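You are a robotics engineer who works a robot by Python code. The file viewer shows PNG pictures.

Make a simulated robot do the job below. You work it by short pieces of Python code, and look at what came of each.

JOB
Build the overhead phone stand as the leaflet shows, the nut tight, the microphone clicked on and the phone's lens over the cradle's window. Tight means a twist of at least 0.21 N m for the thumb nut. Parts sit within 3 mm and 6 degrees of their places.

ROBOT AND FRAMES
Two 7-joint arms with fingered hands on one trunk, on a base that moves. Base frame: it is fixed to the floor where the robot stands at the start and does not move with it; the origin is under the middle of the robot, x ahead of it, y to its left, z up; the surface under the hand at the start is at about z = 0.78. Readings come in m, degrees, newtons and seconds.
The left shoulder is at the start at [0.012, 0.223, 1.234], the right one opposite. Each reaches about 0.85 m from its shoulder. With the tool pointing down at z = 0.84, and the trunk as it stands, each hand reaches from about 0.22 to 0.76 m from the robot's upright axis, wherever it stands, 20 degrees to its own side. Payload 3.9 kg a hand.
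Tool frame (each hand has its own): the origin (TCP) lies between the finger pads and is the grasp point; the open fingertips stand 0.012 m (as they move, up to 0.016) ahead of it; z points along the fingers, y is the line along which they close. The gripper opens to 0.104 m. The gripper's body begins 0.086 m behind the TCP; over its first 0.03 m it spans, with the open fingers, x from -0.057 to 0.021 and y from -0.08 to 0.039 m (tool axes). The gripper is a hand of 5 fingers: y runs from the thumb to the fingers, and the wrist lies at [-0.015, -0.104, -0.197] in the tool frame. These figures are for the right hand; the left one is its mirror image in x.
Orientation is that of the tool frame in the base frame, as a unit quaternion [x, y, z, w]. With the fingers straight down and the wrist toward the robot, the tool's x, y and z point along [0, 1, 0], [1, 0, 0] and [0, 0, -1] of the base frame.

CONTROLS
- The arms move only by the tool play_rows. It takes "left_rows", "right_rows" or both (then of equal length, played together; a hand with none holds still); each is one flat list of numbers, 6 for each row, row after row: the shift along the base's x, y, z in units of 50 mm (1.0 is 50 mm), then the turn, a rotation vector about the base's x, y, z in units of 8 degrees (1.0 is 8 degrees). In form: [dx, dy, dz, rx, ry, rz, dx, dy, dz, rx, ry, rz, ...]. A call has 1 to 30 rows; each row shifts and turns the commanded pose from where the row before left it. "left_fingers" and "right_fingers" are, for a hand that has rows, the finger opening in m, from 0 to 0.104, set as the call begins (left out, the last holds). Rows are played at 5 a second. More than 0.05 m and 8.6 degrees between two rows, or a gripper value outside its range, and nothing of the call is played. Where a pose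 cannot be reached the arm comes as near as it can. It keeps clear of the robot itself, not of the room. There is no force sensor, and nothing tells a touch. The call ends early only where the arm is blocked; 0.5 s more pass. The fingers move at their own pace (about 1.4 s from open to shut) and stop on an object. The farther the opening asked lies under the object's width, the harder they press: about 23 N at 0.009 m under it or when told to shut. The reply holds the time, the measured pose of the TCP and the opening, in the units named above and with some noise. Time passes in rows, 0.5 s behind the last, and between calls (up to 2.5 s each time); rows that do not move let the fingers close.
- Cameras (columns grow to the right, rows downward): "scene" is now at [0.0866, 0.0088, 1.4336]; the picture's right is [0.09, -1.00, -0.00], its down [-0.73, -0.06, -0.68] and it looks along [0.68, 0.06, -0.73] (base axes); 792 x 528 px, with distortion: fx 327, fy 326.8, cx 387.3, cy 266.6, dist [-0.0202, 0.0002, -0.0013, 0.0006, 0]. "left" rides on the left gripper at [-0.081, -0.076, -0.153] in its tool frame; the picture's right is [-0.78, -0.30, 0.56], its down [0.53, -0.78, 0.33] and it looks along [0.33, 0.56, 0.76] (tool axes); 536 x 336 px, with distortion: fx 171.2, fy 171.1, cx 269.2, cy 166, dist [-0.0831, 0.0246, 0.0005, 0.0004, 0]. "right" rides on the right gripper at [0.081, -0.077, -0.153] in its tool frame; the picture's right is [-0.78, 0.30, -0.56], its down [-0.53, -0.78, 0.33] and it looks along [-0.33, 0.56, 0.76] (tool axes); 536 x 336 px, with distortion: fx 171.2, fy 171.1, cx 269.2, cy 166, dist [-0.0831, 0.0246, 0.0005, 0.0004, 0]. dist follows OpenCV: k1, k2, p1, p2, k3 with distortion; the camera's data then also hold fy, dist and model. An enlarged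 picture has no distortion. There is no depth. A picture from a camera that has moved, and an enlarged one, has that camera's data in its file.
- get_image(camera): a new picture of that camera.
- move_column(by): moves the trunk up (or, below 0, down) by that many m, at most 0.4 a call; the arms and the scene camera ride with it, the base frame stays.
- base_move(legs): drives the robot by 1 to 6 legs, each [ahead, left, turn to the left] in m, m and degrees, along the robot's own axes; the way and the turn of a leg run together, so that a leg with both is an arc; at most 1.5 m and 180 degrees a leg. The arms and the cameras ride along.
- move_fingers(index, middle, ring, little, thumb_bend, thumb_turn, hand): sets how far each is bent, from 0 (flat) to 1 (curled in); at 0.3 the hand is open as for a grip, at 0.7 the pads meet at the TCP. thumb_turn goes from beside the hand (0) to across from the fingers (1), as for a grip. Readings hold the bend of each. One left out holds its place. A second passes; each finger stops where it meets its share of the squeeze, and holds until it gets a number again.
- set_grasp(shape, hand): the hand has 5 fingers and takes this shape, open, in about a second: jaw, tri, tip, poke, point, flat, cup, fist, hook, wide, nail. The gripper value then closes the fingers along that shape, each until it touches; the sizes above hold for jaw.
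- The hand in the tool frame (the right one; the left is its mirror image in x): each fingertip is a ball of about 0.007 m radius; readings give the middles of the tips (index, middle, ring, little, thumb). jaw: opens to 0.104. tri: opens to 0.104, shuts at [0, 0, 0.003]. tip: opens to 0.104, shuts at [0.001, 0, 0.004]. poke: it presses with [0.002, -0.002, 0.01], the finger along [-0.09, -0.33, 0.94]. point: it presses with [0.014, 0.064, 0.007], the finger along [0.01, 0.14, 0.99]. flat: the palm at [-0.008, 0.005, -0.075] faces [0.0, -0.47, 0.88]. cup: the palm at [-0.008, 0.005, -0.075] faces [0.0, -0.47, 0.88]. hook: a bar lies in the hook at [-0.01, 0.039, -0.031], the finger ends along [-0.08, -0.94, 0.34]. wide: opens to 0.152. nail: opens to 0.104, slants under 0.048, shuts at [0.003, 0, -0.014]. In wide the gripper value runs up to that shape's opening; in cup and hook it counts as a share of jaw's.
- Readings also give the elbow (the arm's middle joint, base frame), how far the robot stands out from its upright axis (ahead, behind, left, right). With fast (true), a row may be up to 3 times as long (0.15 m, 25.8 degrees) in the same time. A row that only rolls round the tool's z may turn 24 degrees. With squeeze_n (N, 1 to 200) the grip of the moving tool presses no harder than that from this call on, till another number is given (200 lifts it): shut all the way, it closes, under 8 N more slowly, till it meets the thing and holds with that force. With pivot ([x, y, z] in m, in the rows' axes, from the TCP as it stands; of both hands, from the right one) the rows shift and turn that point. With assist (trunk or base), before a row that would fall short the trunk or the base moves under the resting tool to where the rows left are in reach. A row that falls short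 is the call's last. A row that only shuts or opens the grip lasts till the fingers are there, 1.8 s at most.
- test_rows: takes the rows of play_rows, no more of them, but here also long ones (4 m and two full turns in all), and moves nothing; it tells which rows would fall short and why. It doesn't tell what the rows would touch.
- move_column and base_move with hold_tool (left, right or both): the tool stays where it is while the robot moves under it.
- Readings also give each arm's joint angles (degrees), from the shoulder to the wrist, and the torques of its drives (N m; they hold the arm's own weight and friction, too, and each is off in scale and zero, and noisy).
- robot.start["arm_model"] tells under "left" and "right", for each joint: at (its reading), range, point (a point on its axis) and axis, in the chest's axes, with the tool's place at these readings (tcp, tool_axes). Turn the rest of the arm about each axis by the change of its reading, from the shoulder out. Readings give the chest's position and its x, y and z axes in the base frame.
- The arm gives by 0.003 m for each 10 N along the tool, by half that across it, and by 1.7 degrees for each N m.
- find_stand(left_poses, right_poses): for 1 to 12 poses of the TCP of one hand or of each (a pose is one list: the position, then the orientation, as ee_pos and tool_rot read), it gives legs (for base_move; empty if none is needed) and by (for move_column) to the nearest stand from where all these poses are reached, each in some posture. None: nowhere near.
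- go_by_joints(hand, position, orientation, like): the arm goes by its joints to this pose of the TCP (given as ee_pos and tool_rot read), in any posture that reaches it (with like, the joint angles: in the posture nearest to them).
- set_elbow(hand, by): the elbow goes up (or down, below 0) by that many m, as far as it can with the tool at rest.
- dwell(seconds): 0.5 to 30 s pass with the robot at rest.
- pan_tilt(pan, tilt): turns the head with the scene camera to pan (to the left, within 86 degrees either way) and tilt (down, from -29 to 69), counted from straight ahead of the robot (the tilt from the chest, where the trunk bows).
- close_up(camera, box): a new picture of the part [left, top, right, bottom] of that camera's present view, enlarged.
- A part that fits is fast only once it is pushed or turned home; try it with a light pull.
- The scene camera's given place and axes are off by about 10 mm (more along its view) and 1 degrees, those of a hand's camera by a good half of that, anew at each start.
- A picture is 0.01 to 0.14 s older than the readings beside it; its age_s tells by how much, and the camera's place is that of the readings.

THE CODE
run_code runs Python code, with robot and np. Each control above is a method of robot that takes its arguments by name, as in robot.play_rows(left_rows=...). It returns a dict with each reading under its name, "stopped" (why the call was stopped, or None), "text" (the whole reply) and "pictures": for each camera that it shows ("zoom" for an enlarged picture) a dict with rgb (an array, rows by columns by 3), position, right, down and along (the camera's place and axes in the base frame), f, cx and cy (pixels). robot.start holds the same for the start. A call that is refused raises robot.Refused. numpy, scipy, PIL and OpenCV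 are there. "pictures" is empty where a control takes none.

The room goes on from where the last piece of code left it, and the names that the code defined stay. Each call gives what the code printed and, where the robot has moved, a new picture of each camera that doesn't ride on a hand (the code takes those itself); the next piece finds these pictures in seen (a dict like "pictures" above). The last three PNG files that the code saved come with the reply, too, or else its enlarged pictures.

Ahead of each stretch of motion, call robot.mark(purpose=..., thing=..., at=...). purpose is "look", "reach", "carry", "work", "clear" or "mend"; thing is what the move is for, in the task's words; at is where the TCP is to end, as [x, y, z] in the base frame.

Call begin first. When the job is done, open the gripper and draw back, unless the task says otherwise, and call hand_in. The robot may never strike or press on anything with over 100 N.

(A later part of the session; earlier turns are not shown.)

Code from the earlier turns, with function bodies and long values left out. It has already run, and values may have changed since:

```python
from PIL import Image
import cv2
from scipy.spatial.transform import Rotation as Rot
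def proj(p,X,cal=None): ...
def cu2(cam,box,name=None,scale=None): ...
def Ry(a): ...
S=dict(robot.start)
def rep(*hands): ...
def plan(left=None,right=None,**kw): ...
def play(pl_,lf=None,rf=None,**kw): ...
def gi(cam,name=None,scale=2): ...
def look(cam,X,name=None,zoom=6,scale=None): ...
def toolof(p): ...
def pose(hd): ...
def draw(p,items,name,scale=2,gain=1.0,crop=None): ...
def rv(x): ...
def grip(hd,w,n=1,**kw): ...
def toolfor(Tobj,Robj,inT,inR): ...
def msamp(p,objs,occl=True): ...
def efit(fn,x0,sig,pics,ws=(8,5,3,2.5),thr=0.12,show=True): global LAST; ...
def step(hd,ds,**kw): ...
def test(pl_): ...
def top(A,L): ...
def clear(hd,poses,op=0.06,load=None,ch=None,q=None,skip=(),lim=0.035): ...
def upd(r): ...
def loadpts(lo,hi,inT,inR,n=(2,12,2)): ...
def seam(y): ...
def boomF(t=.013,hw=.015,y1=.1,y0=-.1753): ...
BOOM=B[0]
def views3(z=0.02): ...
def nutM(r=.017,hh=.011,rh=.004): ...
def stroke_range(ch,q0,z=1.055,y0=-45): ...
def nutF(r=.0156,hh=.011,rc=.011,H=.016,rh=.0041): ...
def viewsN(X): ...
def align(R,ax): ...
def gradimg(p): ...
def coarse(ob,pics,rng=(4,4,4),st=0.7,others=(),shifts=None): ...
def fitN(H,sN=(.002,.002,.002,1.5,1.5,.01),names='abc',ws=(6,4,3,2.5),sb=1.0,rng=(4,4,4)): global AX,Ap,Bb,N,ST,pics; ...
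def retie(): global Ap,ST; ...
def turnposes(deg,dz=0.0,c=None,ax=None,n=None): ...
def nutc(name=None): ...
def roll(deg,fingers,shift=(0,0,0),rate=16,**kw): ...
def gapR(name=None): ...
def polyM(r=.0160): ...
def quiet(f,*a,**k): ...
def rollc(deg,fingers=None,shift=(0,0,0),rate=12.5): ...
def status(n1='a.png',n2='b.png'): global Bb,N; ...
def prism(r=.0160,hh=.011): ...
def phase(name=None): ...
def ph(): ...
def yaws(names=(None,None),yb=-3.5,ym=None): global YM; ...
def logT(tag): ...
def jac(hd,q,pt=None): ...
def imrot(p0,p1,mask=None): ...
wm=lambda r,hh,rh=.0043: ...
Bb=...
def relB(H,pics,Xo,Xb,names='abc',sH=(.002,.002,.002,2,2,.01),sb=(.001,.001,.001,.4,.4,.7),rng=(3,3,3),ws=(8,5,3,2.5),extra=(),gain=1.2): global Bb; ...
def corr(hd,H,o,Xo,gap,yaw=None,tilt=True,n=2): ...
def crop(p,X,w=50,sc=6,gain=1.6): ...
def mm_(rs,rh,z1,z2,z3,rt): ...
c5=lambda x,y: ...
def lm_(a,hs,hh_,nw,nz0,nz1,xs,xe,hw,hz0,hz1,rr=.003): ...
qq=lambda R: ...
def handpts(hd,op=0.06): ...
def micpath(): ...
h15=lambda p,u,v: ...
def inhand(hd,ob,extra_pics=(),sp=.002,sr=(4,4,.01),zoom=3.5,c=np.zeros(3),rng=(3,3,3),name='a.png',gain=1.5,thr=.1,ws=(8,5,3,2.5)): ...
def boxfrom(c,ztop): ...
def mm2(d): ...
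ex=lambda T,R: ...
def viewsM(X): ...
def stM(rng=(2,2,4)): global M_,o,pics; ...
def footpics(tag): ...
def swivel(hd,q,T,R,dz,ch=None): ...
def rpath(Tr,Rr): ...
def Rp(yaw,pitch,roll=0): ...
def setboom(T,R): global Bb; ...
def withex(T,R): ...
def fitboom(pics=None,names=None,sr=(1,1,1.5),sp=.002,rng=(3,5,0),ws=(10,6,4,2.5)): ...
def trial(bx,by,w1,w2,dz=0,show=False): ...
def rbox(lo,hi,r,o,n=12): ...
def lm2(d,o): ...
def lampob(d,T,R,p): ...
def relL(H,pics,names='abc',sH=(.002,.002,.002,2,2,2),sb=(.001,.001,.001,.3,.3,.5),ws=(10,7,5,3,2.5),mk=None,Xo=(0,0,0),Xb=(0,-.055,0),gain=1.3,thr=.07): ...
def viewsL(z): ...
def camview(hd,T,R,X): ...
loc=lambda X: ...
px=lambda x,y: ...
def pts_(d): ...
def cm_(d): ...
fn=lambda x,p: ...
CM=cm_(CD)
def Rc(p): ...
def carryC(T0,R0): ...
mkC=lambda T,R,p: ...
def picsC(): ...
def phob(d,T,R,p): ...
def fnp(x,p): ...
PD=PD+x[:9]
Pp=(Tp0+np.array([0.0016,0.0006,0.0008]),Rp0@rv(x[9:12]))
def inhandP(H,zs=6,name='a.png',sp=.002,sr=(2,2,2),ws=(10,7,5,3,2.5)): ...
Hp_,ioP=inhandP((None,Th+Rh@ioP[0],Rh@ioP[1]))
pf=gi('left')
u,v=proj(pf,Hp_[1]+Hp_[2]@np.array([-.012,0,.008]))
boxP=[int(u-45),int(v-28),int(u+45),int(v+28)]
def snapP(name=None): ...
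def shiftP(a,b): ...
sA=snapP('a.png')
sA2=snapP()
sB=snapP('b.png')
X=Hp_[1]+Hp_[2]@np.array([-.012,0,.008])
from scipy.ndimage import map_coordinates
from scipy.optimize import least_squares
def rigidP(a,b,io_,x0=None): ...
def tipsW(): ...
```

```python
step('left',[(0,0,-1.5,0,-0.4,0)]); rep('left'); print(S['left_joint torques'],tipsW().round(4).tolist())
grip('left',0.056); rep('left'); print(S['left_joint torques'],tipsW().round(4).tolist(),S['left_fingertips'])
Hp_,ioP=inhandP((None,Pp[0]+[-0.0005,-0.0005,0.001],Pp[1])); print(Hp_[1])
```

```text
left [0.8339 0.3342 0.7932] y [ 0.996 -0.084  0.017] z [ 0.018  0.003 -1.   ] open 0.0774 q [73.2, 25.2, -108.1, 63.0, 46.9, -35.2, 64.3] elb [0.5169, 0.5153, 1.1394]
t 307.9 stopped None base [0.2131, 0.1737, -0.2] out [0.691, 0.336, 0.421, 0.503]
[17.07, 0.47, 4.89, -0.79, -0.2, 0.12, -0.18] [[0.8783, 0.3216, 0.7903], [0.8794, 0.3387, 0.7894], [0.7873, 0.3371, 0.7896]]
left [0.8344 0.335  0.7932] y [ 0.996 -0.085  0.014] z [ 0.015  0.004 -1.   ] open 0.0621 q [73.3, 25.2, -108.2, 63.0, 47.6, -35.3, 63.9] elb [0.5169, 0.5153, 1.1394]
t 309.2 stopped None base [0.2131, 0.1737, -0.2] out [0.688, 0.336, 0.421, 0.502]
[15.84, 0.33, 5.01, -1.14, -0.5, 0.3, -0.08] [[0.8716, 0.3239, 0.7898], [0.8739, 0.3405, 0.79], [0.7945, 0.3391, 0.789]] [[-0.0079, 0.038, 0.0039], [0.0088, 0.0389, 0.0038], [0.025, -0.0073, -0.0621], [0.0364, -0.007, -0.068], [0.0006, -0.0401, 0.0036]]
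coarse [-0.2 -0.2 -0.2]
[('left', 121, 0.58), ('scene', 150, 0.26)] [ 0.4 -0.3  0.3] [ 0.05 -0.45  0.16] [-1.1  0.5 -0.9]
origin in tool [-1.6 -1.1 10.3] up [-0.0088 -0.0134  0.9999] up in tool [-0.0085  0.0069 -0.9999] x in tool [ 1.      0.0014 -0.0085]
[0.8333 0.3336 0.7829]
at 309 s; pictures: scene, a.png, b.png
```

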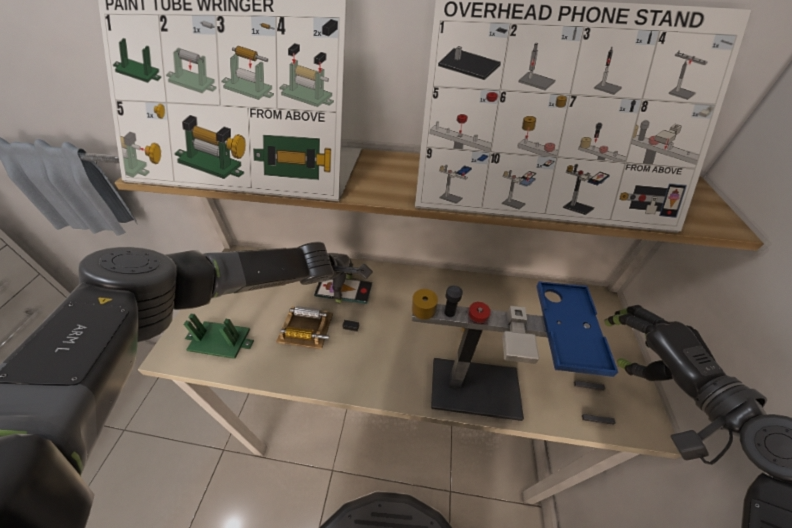

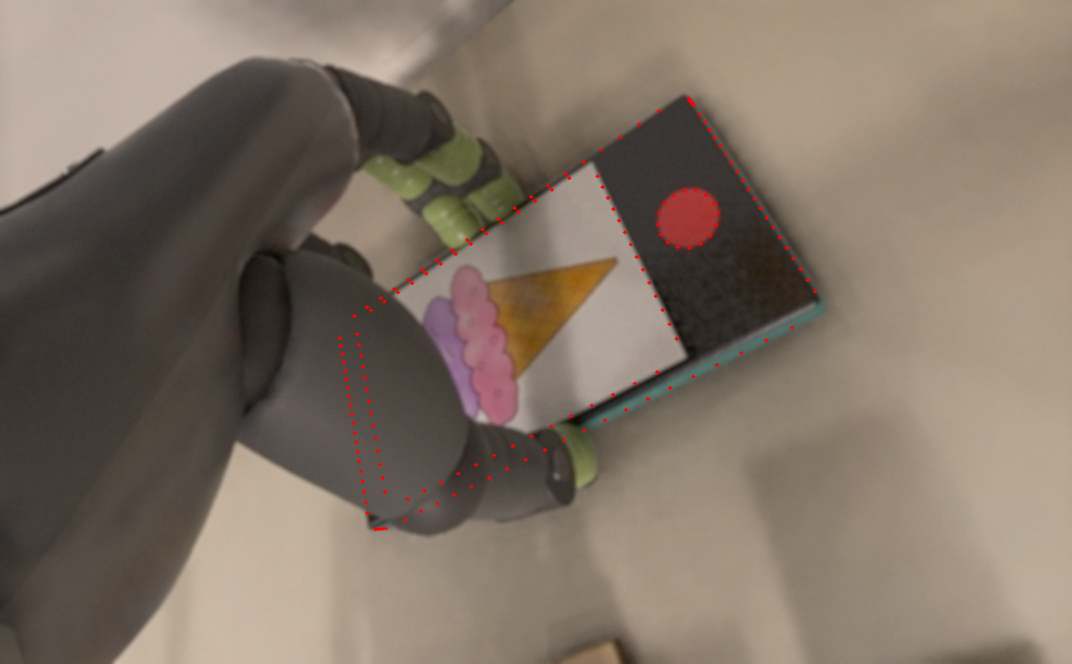

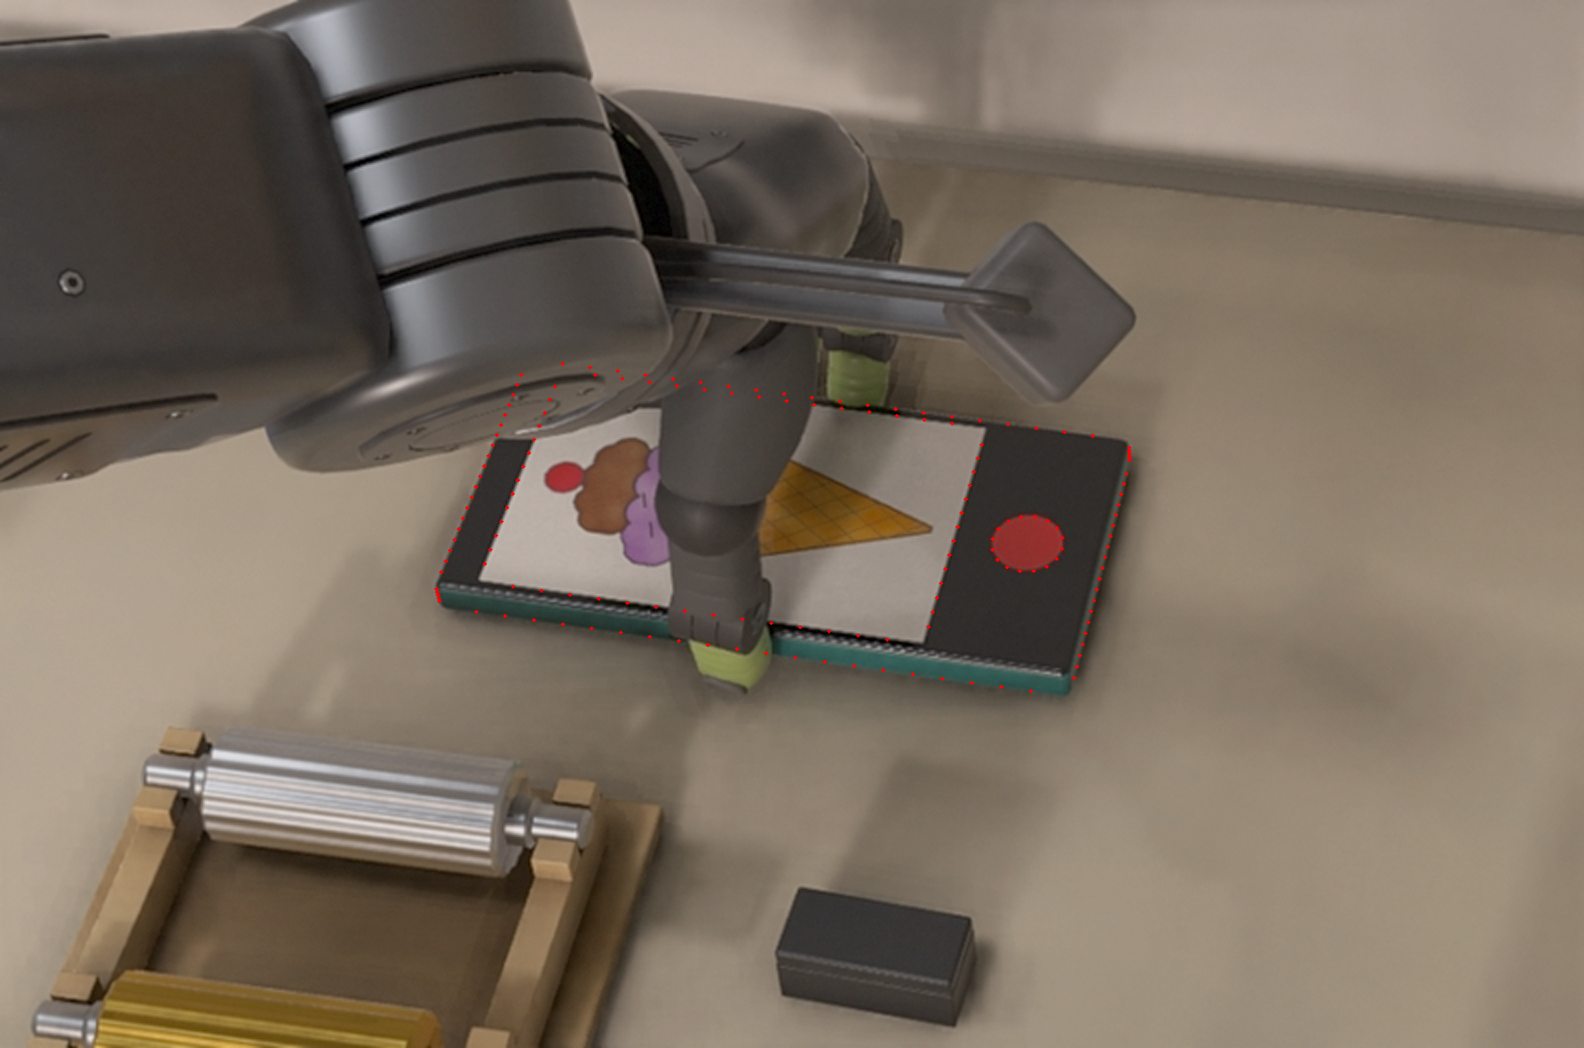

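```python
sC=snapP(); print('vs first grip',rigidP(sA,sC,ioP))
step('left',[(0,0,5),(0,0,8)]); rep('left'); sD=snapP(); print('lift',rigidP(sC,sD,ioP))
upd(robot.dwell(seconds=1.0)); sE=snapP(); print('1 s',rigidP(sD,sE,ioP))
upd(robot.dwell(seconds=1.0)); sF=snapP('a.png'); print('2nd s',rigidP(sE,sF,ioP)); print(S['left_joint torques'],S['left_bend'])
```

```text
vs first grip (array([-0.513, -0.449, -0.035,  0.283, -0.348,  0.077]), 5453)
left [0.8342 0.3339 0.8021] y [ 0.996 -0.086  0.019] z [ 0.019  0.004 -1.   ] open 0.0623 q [74.2, 26.0, -107.7, 65.0, 47.0, -36.5, 64.3] elb [0.516, 0.521, 1.145]
t 310.1 stopped None base [0.2131, 0.1737, -0.2] out [0.689, 0.336, 0.426, 0.502]
lift (array([-0.415, -0.221,  0.175, -0.059,  1.96 , -0.245]), 5237)
1 s (array([ 0.067,  0.086, -0.053,  0.154, -0.087,  0.018]), 5730)
2nd s (array([-0.016,  0.02 ,  0.035,  0.005,  0.043, -0.004]), 5487)
[19.1, -0.28, 6.47, -0.18, -0.41, 0.53, -0.05] [0.46, 0.46, 1.0, 1.0, 0.47, 0.99]
at 312 s; pictures: scene, a.png
```

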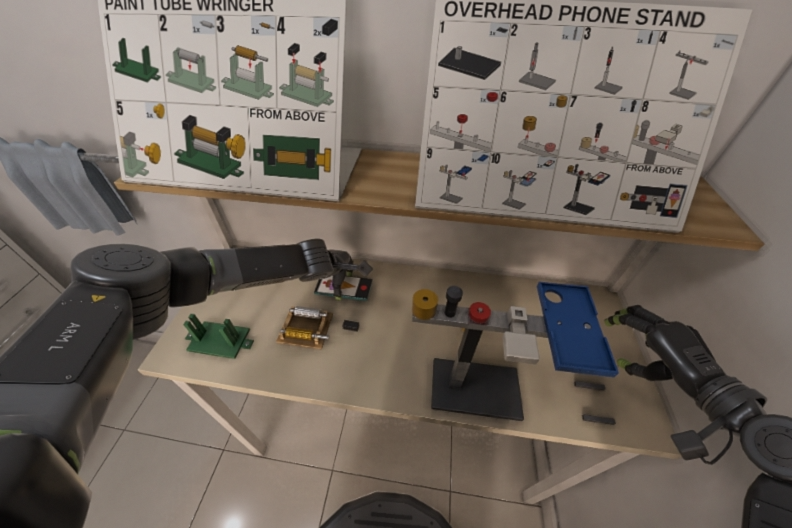

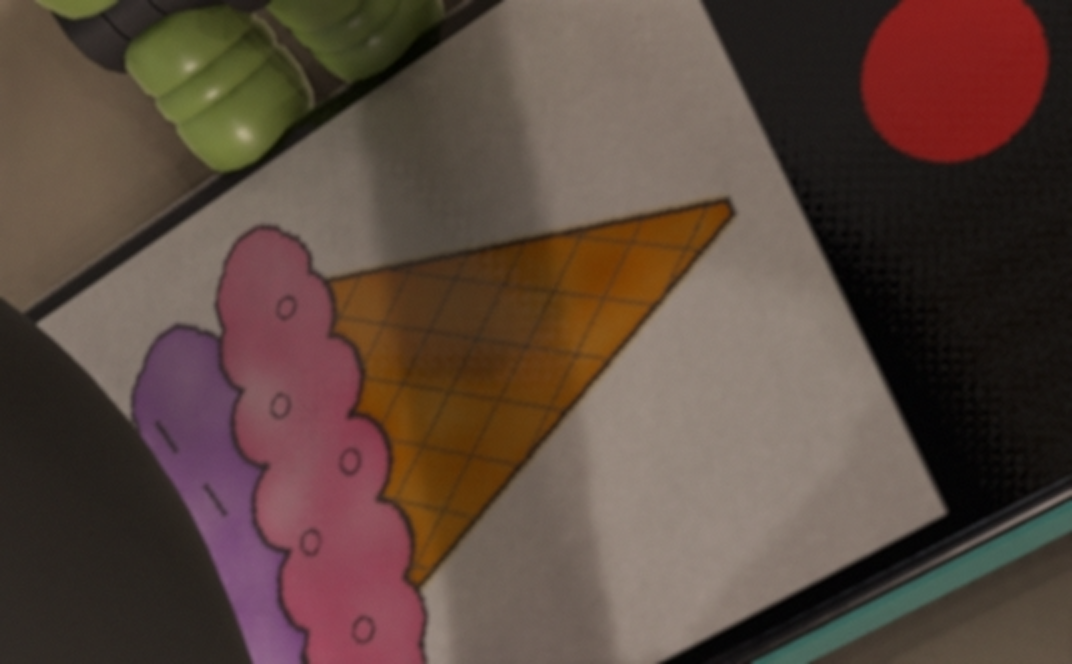

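```python
Th,Rh=pose('left'); Hp_,ioP=inhandP((None,Th+Rh@ioP[0],Rh@ioP[1]@Ry(1.9)),name=None)
ps1=look('scene',Bb[1]+Bb[2]@np.array([0,-.06,0.01]),None,zoom=3.1)
f_=lambda x,p:withex(Bb[1]+x[:3],rv(x[3:6])@Bb[2])+[(CM,Bb[1]+x[:3]+rv(x[3:6])@Bb[2]@np.array([x[6],-.13825+x[7],0]),rv(x[3:6])@Bb[2]@rv(x[8:11]))]
x=efit(f_,np.zeros(11),[.002,.002,.0003,1,1,1,.0005,.0005,.3,.5,.7],[ps1],ws=(8,5,3,2.5),thr=.07); print(x)
Cs=f_(x,ps1)[-1]; draw(ps1,f_(x,ps1),'a.png',gain=1.3); setboom(Bb[1]+x[:3],rv(x[3:6])@Bb[2]); print(Cs[1],np.degrees(Rot.from_matrix(Cs[2]).as_rotvec()),Bb[1],np.degrees(Rot.from_matrix(Bb[2]).as_rotvec()))
LPi=loadpts([-.071,-.0345,-.002],[.071,.0345,.009],*ioP,n=(7,4,2))
TwP,RwP=toolfor(Cs[1]+Cs[2]@np.array([0,0,.0071+.012]),Cs[2],*ioP); print(TwP,RwP)
T0,R0=pose('left')
wp=[(T0+[-.012,-.008,.034],R0),(np.array([0.795,0.315,0.852]),Rp(-6,1)),(np.array([0.735,0.305,0.90]),Rp(-12,1)),(np.array([0.625,0.29,1.04]),Rp(-37,0)),(np.array([0.575,0.18,1.143]),Rp(-70,0)),(np.array([0.572,0.035,1.143]),Rp(-88,0)),(TwP+[0,.006,.03],RwP),(TwP,RwP)]
pl_=plan(left=wp); print(len(pl_['left'])); qh=clear('left',pl_['left'],op=.066,load=LPi,skip=('phone',)); test(pl_)
```

```text
coarse [ 0.5 -0.2 -2.3]
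[('left', 117, 0.65), ('scene', 147, 0.37)] [ 0.  -0.   1.1] [ 0.22 -0.14  0.03] [-0.2  1.   1.3]
origin in tool [-1.8 -0.6 11.5] up [-0.0127  0.017   0.9998] up in tool [ 0.0207  0.0047 -0.9998] x in tool [0.9998 0.0008 0.0207]
fit [('scene', 751, 0.27)] sd [0.0002 0.0001 0.0003 0.1193 0.2005 0.1164 0.0002 0.0002 0.1902 0.2277 0.1382]
[ 0.      0.0001 -0.      0.1483 -0.1205  0.0796  0.0008 -0.0002  0.1804 -0.3323  0.6823]
[ 0.5801 -0.0783  1.0392] [-0.0427 -0.312  -3.4215] [0.5892 0.0599 1.0387] [-0.2113  0.0253 -4.1044]
[ 0.5815 -0.0789  1.0699] [[ 0.9979 -0.059   0.0258]
 [-0.0588 -0.9982 -0.0069]
 [ 0.0262  0.0053 -0.9996]]
24
left 24 rows; end q [ 99.  -9. -94.  75. 105. -50. -12.] elbow [0.54 0.32 1.28] ikerr 0.0 | {'shelf/wrist': (0.022, 1), 'table/tip': (0.026, 0), 'table/thumbtip': (0.026, 0), 'table/load': (0.023, 0), 'tray/thumbtip': (0.023, 1), 'tray/thumb': (0.035, 0), 'tray/load': (0.027, 1), 'weight/load': (0.033, 11), 'micon/tip': (0.034, 15), 'micon/load': (0.032, 15), 'boom/tip': (0.018, 23), 'boom/thumbtip': (0.02, 23), 'boom/load': (0.017, 23), 'lampon/thumbtip': (0.015, 23), 'lampon/load': (0.027, 23), 'cradleon/tip': (0.006, 23), 'cradleon/dip': (0.022, 23), 'cradleon/thumbtip': (0.008, 23), 'cradleon/load': (0.005, 23), 'boom/dip': (0.034, 23), 'sq/thumbtip': (0.033, 23), 'lampon/thumb': (0.032, 23)}
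in reach
at 312 s; pictures: scene, b.png, a.png
```

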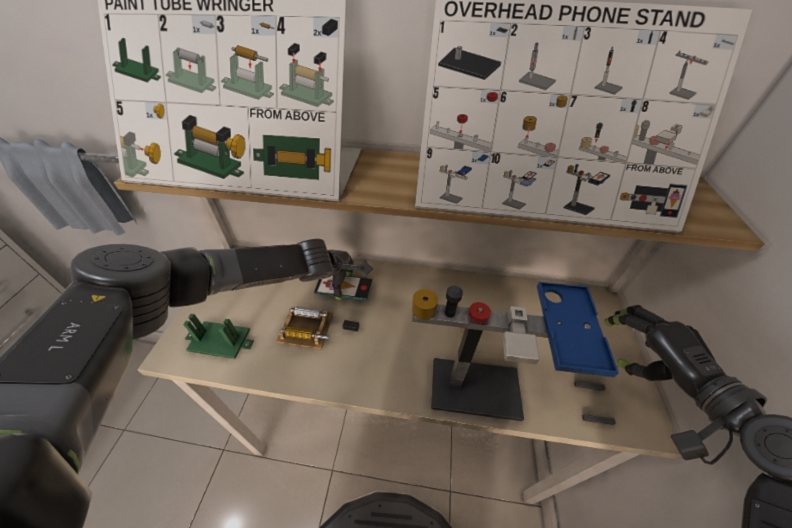

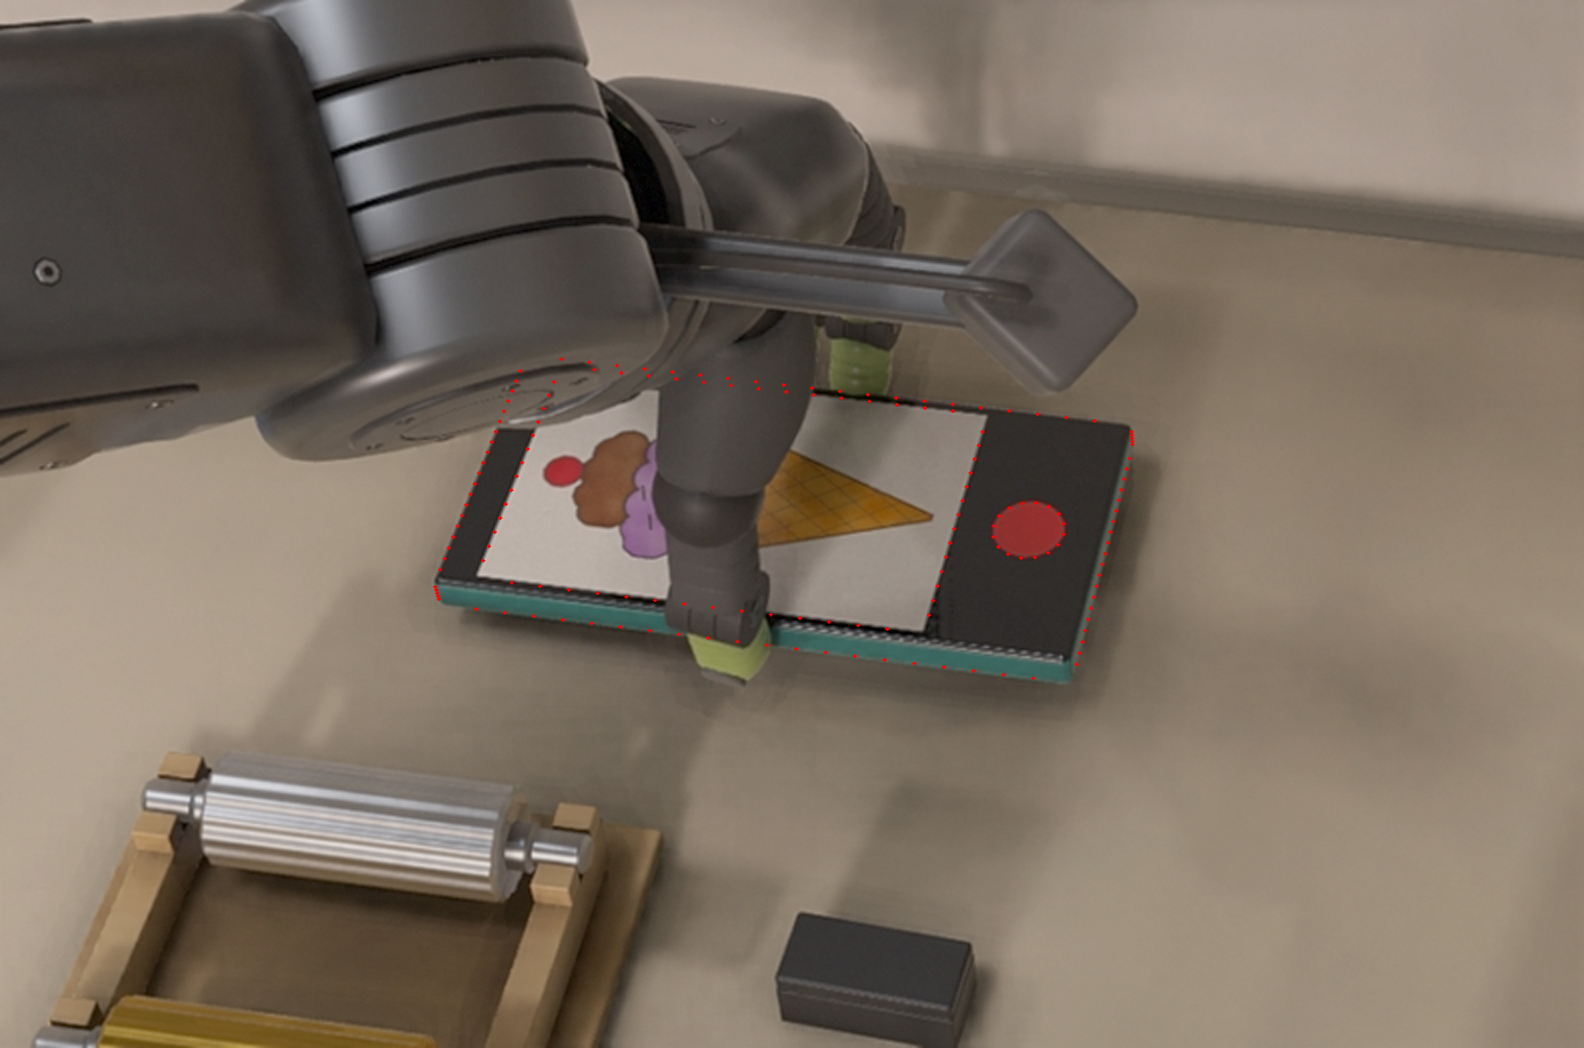

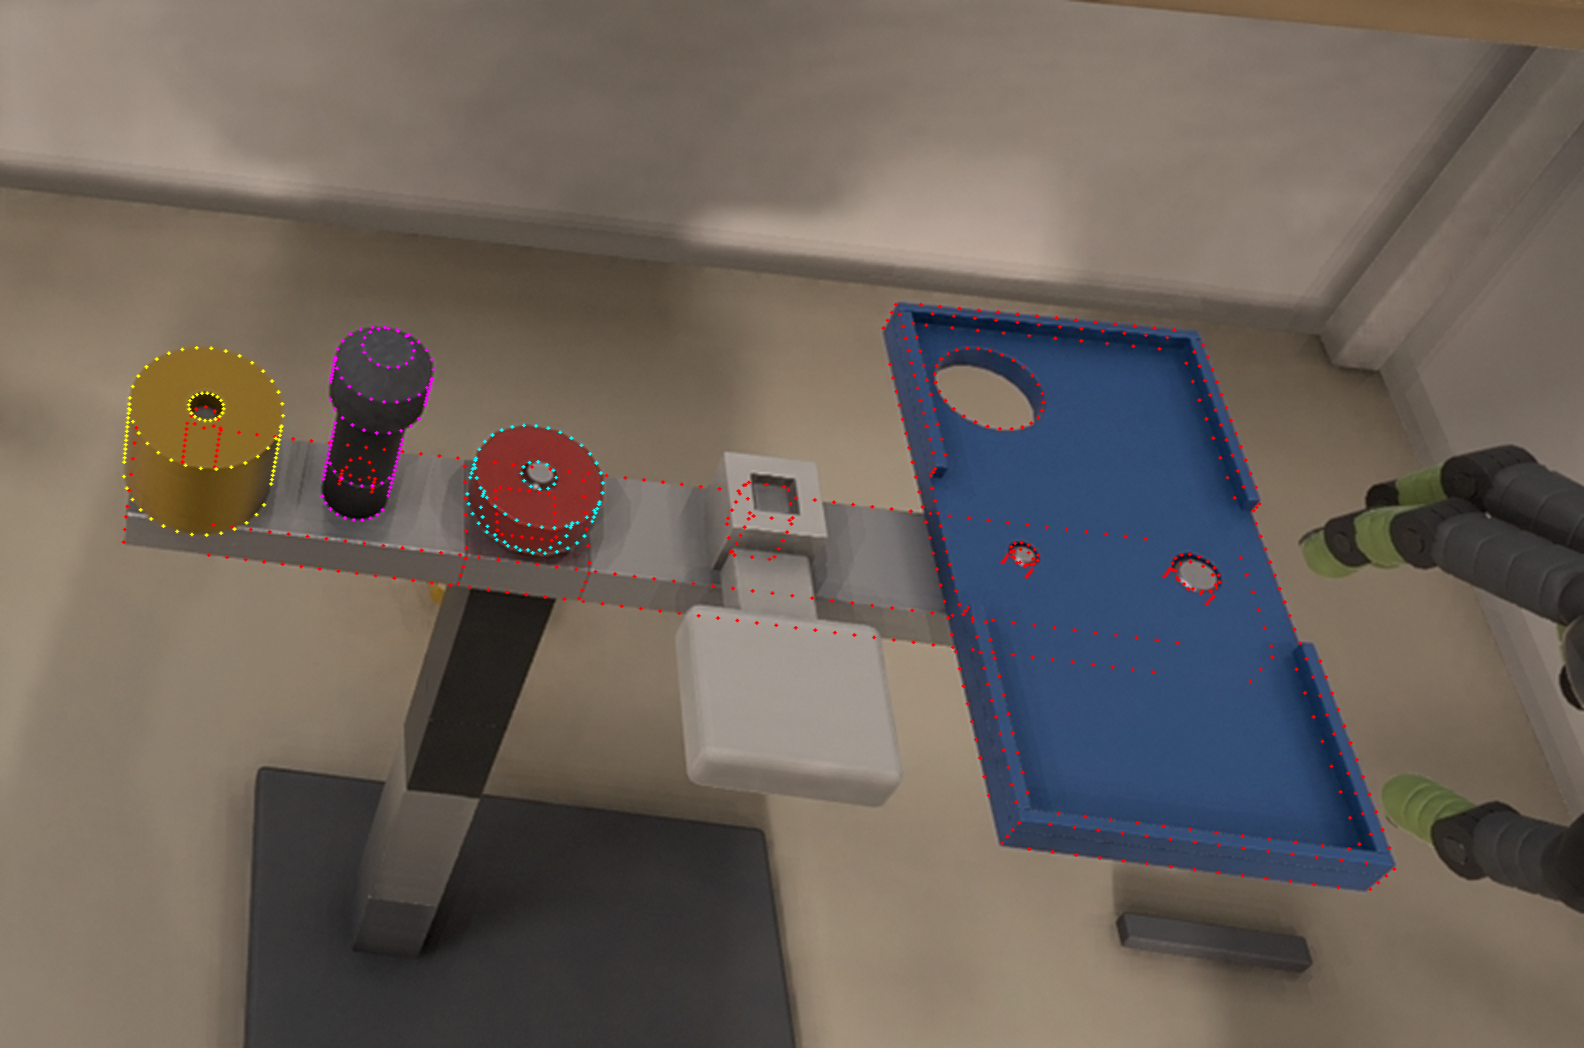

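```python
TwP=TwP+[0,0,.002]
wp=[(T0+[-.014,-.008,.031],R0),(np.array([0.79,0.313,0.850]),Rp(-6,1.5)),(np.array([0.73,0.303,0.90]),Rp(-12,1)),(np.array([0.62,0.29,1.045]),Rp(-37,0)),(np.array([0.575,0.18,1.145]),Rp(-70,0)),(np.array([0.572,0.035,1.145]),Rp(-88,0)),(TwP+[0,.004,.032],RwP),(TwP,RwP)]
pl_=plan(left=wp); print(len(pl_['left'])); qh=clear('left',pl_['left'],op=.066,load=LPi,skip=('phone','boom','table'),lim=.03)
if test(pl_):
    robot.mark(purpose='carry',thing='phone',at=[float(v) for v in TwP-[0,0,.014]])
    play(pl_); rep('left'); sG=snapP(); print('carry',rigidP(sF,sG,ioP))
    gi('left','a.png'); look('scene',Cs[1]+[0,0,.02],'b.png',zoom=4,scale=2); look('right',Cs[1]+[0,-.01,.012],'c.png',zoom=2.5)
```

```text
25
left 25 rows; end q [ 99.  -9. -93.  75. 105. -51. -12.] elbow [0.54 0.32 1.28] ikerr 0.0 | {'tray/thumbtip': (0.019, 1), 'shelf/wrist': (0.026, 1), 'tray/load': (0.024, 1), 'lampon/thumbtip': (0.016, 24), 'lampon/load': (0.027, 24), 'cradleon/tip': (0.008, 24), 'cradleon/thumbtip': (0.01, 24), 'cradleon/load': (0.007, 24), 'cradleon/dip': (0.024, 24)}
in reach
left [ 0.5816 -0.0798  1.075 ] y [-0.057 -0.998  0.007] z [ 0.027 -0.008 -1.   ] open 0.0619 q [98.2, -8.2, -92.7, 76.5, 103.5, -51.0, -11.2] elb [0.5461, 0.329, 1.2817]
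t 318.0 stopped None base [0.2131, 0.1737, -0.2] out [0.442, 0.335, 0.282, 0.503]
carry (array([ 1.107, -0.009, -0.506,  0.693, -1.636,  0.243]), 5584)
at 318 s; pictures: scene, a.png, b.png, c.png
```

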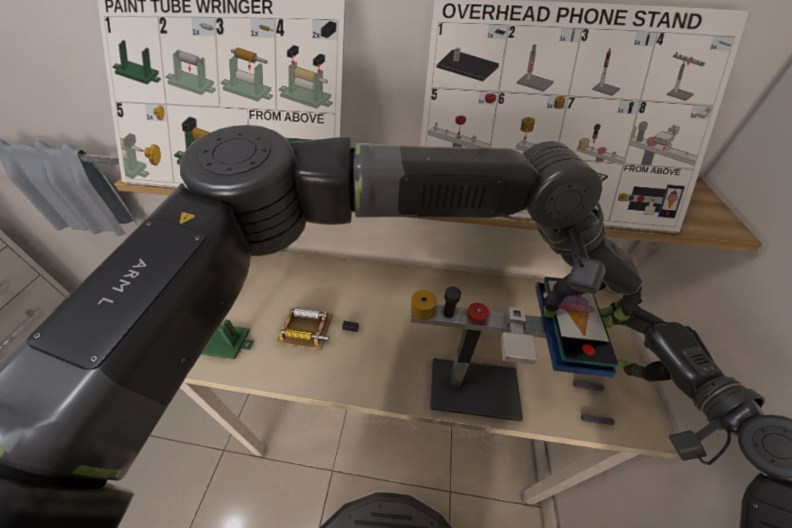

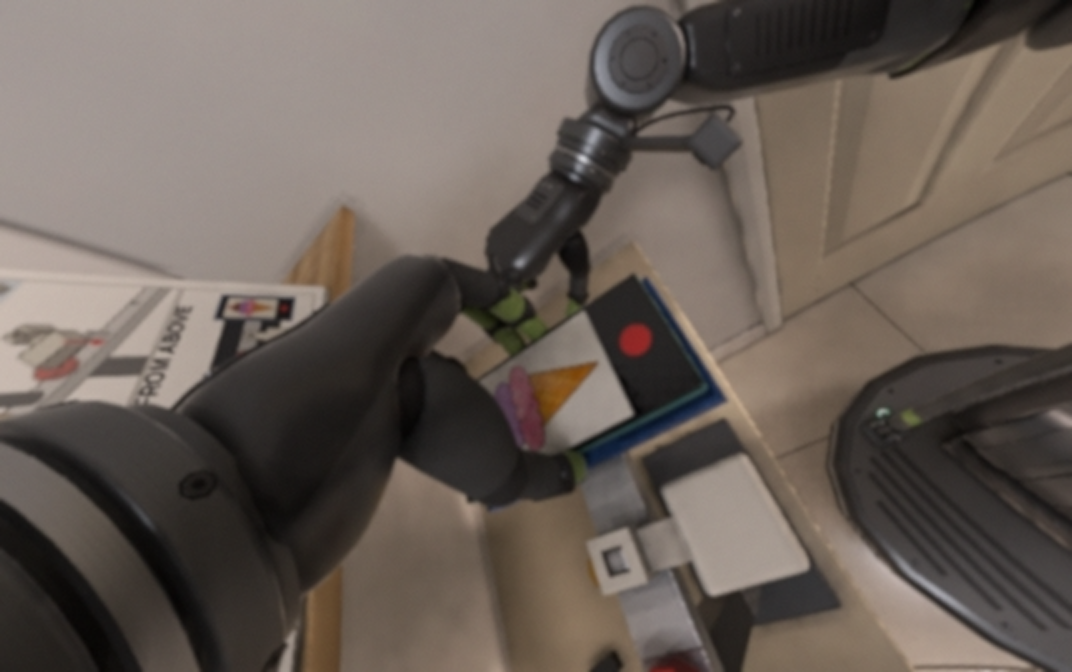

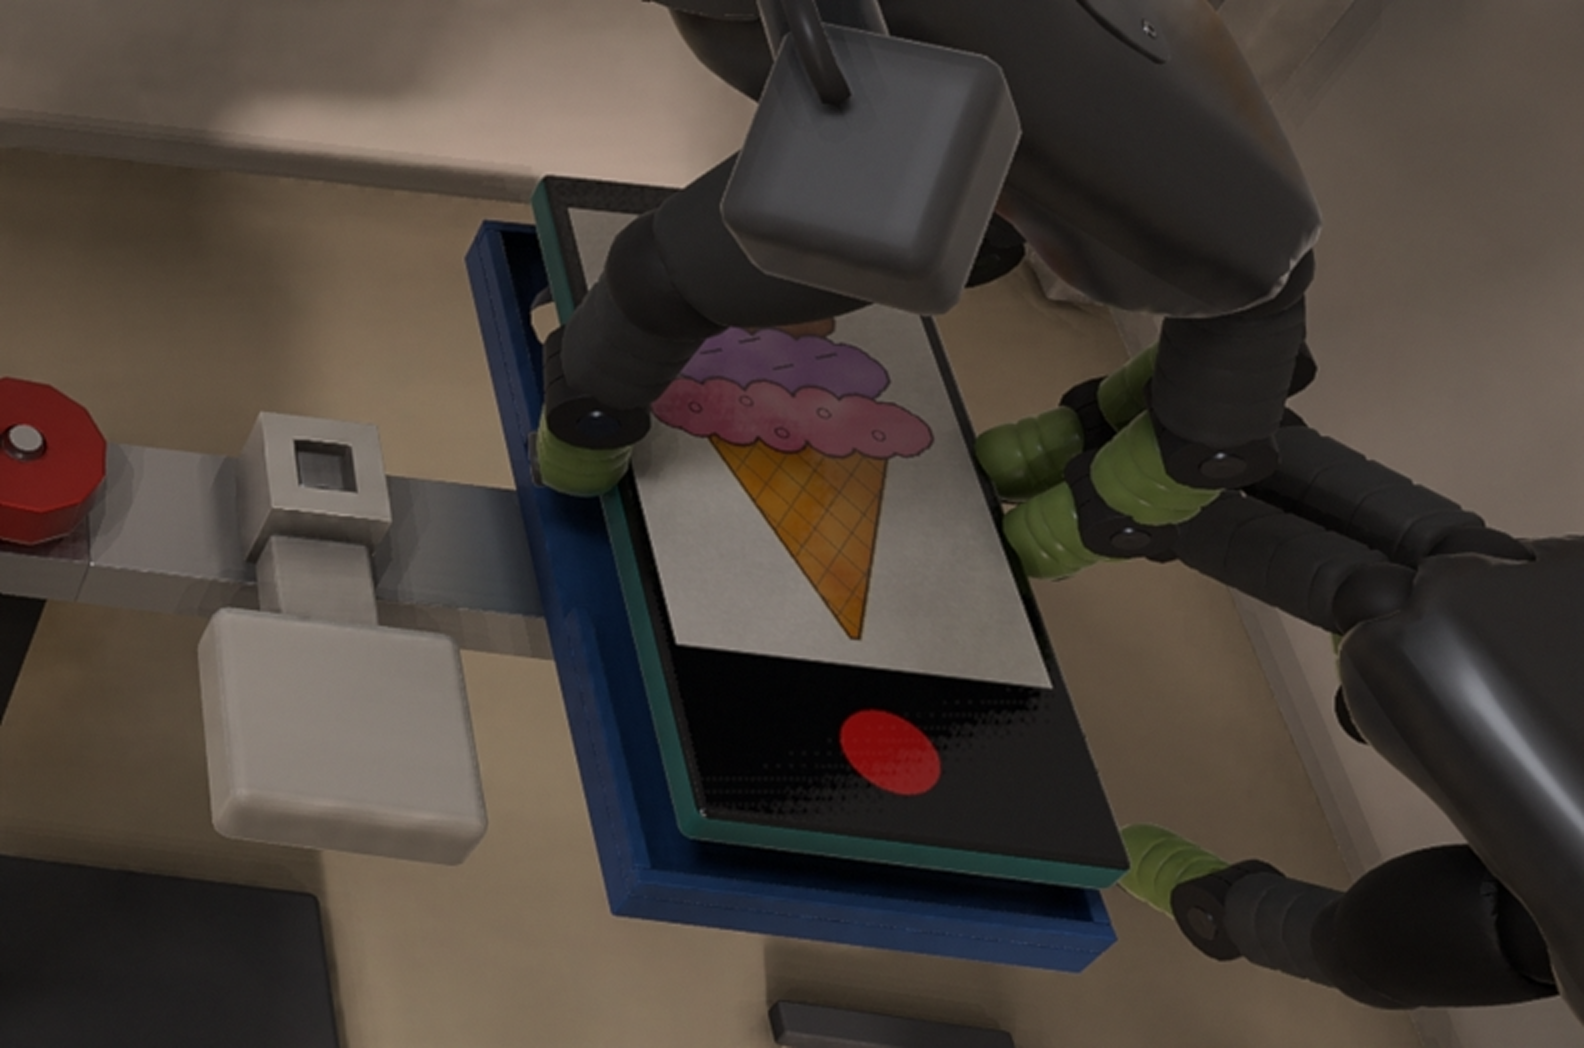

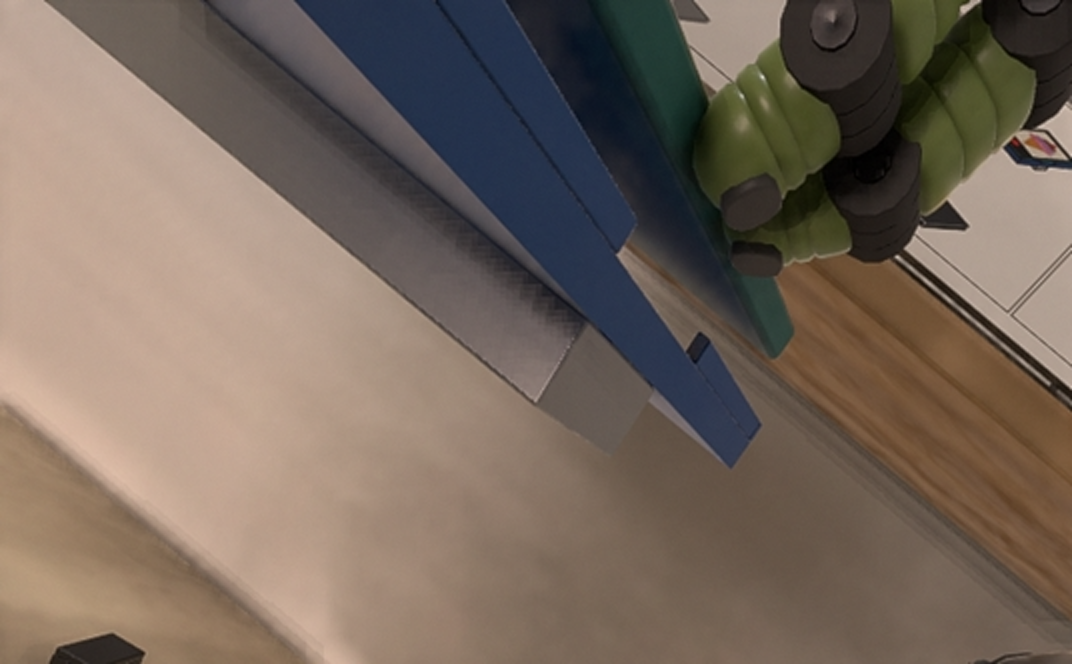

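```python
def picsP():
    return [look('scene',Cs[1]+Cs[2]@np.array([0,.012,.015]),None,zoom=4.2),look('left',Cs[1]+Cs[2]@np.array([-.01,.012,.012]),None,zoom=2.1),look('right',Cs[1]+[0,-.015,.008],None,zoom=2.8)]
def drawm(p,items,name,gain=1.5,scale=2):
    im=cv2.resize(np.clip(255*(p['rgb']/255.)**(1/gain),0,255).astype(np.uint8),None,fx=scale,fy=scale,interpolation=cv2.INTER_CUBIC)
    P_,_,V=msamp(p,items)
    for a in (proj(p,P_)[V]+.5)*scale-.5:
        if abs(a).max()<5000: cv2.circle(im,(int(a[0]*16),int(a[1]*16)),20,(255,255,0),-1,cv2.LINE_AA,4)
    Image.fromarray(im).save(name)
def relP(H,pics,names='abc',ws=(10,7,5,3,2.5),sH=(.002,.002,.002,1,1,1),sc=(.001,.001,.001,.4,.4,.5)):
    global Cs
    ids={id(p):i for i,p in enumerate(pics)}; n=len(pics); sh=[]
    bo=lambda T,R:(BOOM,T+R@(Cs[2].T@(Bb[1]-Cs[1])),R@Cs[2].T@Bb[2])
    for p in pics: sh.append(efit(lambda x,p:[(CM,Cs[1]+x,Cs[2]),bo(Cs[1]+x,Cs[2]),phob(PD,H[1]+x,H[2],p)],np.zeros(3),[.0015]*3,[p],ws=(12,7,4),show=False,thr=.05))
    def fn(x,p):
        i=ids[id(p)]; s_=x[12+3*i:15+3*i]+sh[i]; T,R=Cs[1]+x[:3]+s_,rv(x[3:6])@Cs[2]
        return [phob(PD,H[1]+x[6:9]+s_,rv(x[9:12])@H[2],p),(CM,T,R),bo(T,R)]
    x=efit(fn,np.zeros(12+3*n),np.r_[sc,sH,[.001]*3*n],pics,ws=ws,show=False,thr=.05); SH=np.array(sh)+x[12:].reshape(-1,3); print(LAST,'shifts',(SH*1000).round(1).tolist())
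    for p,nm in zip(pics,names): drawm(p,fn(x,p),nm+'.png')
    T,R=Cs[1]+x[:3]+SH[0],rv(x[3:6])@Cs[2]; b_=bo(T,R); setboom(b_[1],b_[2]); Cs=(CM,T,R); H=(None,H[1]+x[6:9]+SH[0],rv(x[9:12])@H[2])
    o=(R.T@(H[1]-T)-[0,0,.0071])*1000; print('cradle',T,np.degrees(Rot.from_matrix(R).as_rotvec()).round(2),'| offset',o.round(2),'rot',np.degrees(Rot.from_matrix(R.T@H[2]).as_rotvec()).round(2)); return H,o
Th,Rh=pose('left'); Hp_=(None,Th+Rh@ioP[0]+[0.001,0,-0.0005],Rh@ioP[1]@rv([.7,-1.6,.2]))
pk=picsP(); Hp_,o=relP(Hp_,pk); Hp_,o=relP(Hp_,pk,ws=(5,3,2.5))
```

```text
[('scene', 392, 0.47), ('left', 276, 0.57), ('right', 115, 0.41)] shifts [[0.4, -0.2, -1.1], [1.1, -0.8, 1.7], [-3.6, -1.2, -0.8]]
cradle [ 0.5806 -0.0787  1.0388] [-0.26 -0.43 -3.46] | offset [-0.28  0.15 15.69] rot [ 0.25 -1.48  0.25]
[('scene', 390, 0.43), ('left', 276, 0.61), ('right', 114, 0.38)] shifts [[-0.3, 0.5, 0.6], [0.9, -0.6, 2.9], [-4.2, -1.1, 0.1]]
cradle [ 0.58   -0.0783  1.0396] [-0.24 -0.43 -3.46] | offset [-0.31  0.25 15.65] rot [ 0.21 -1.39  0.18]
at 318 s; pictures: a.png, b.png, c.png
```

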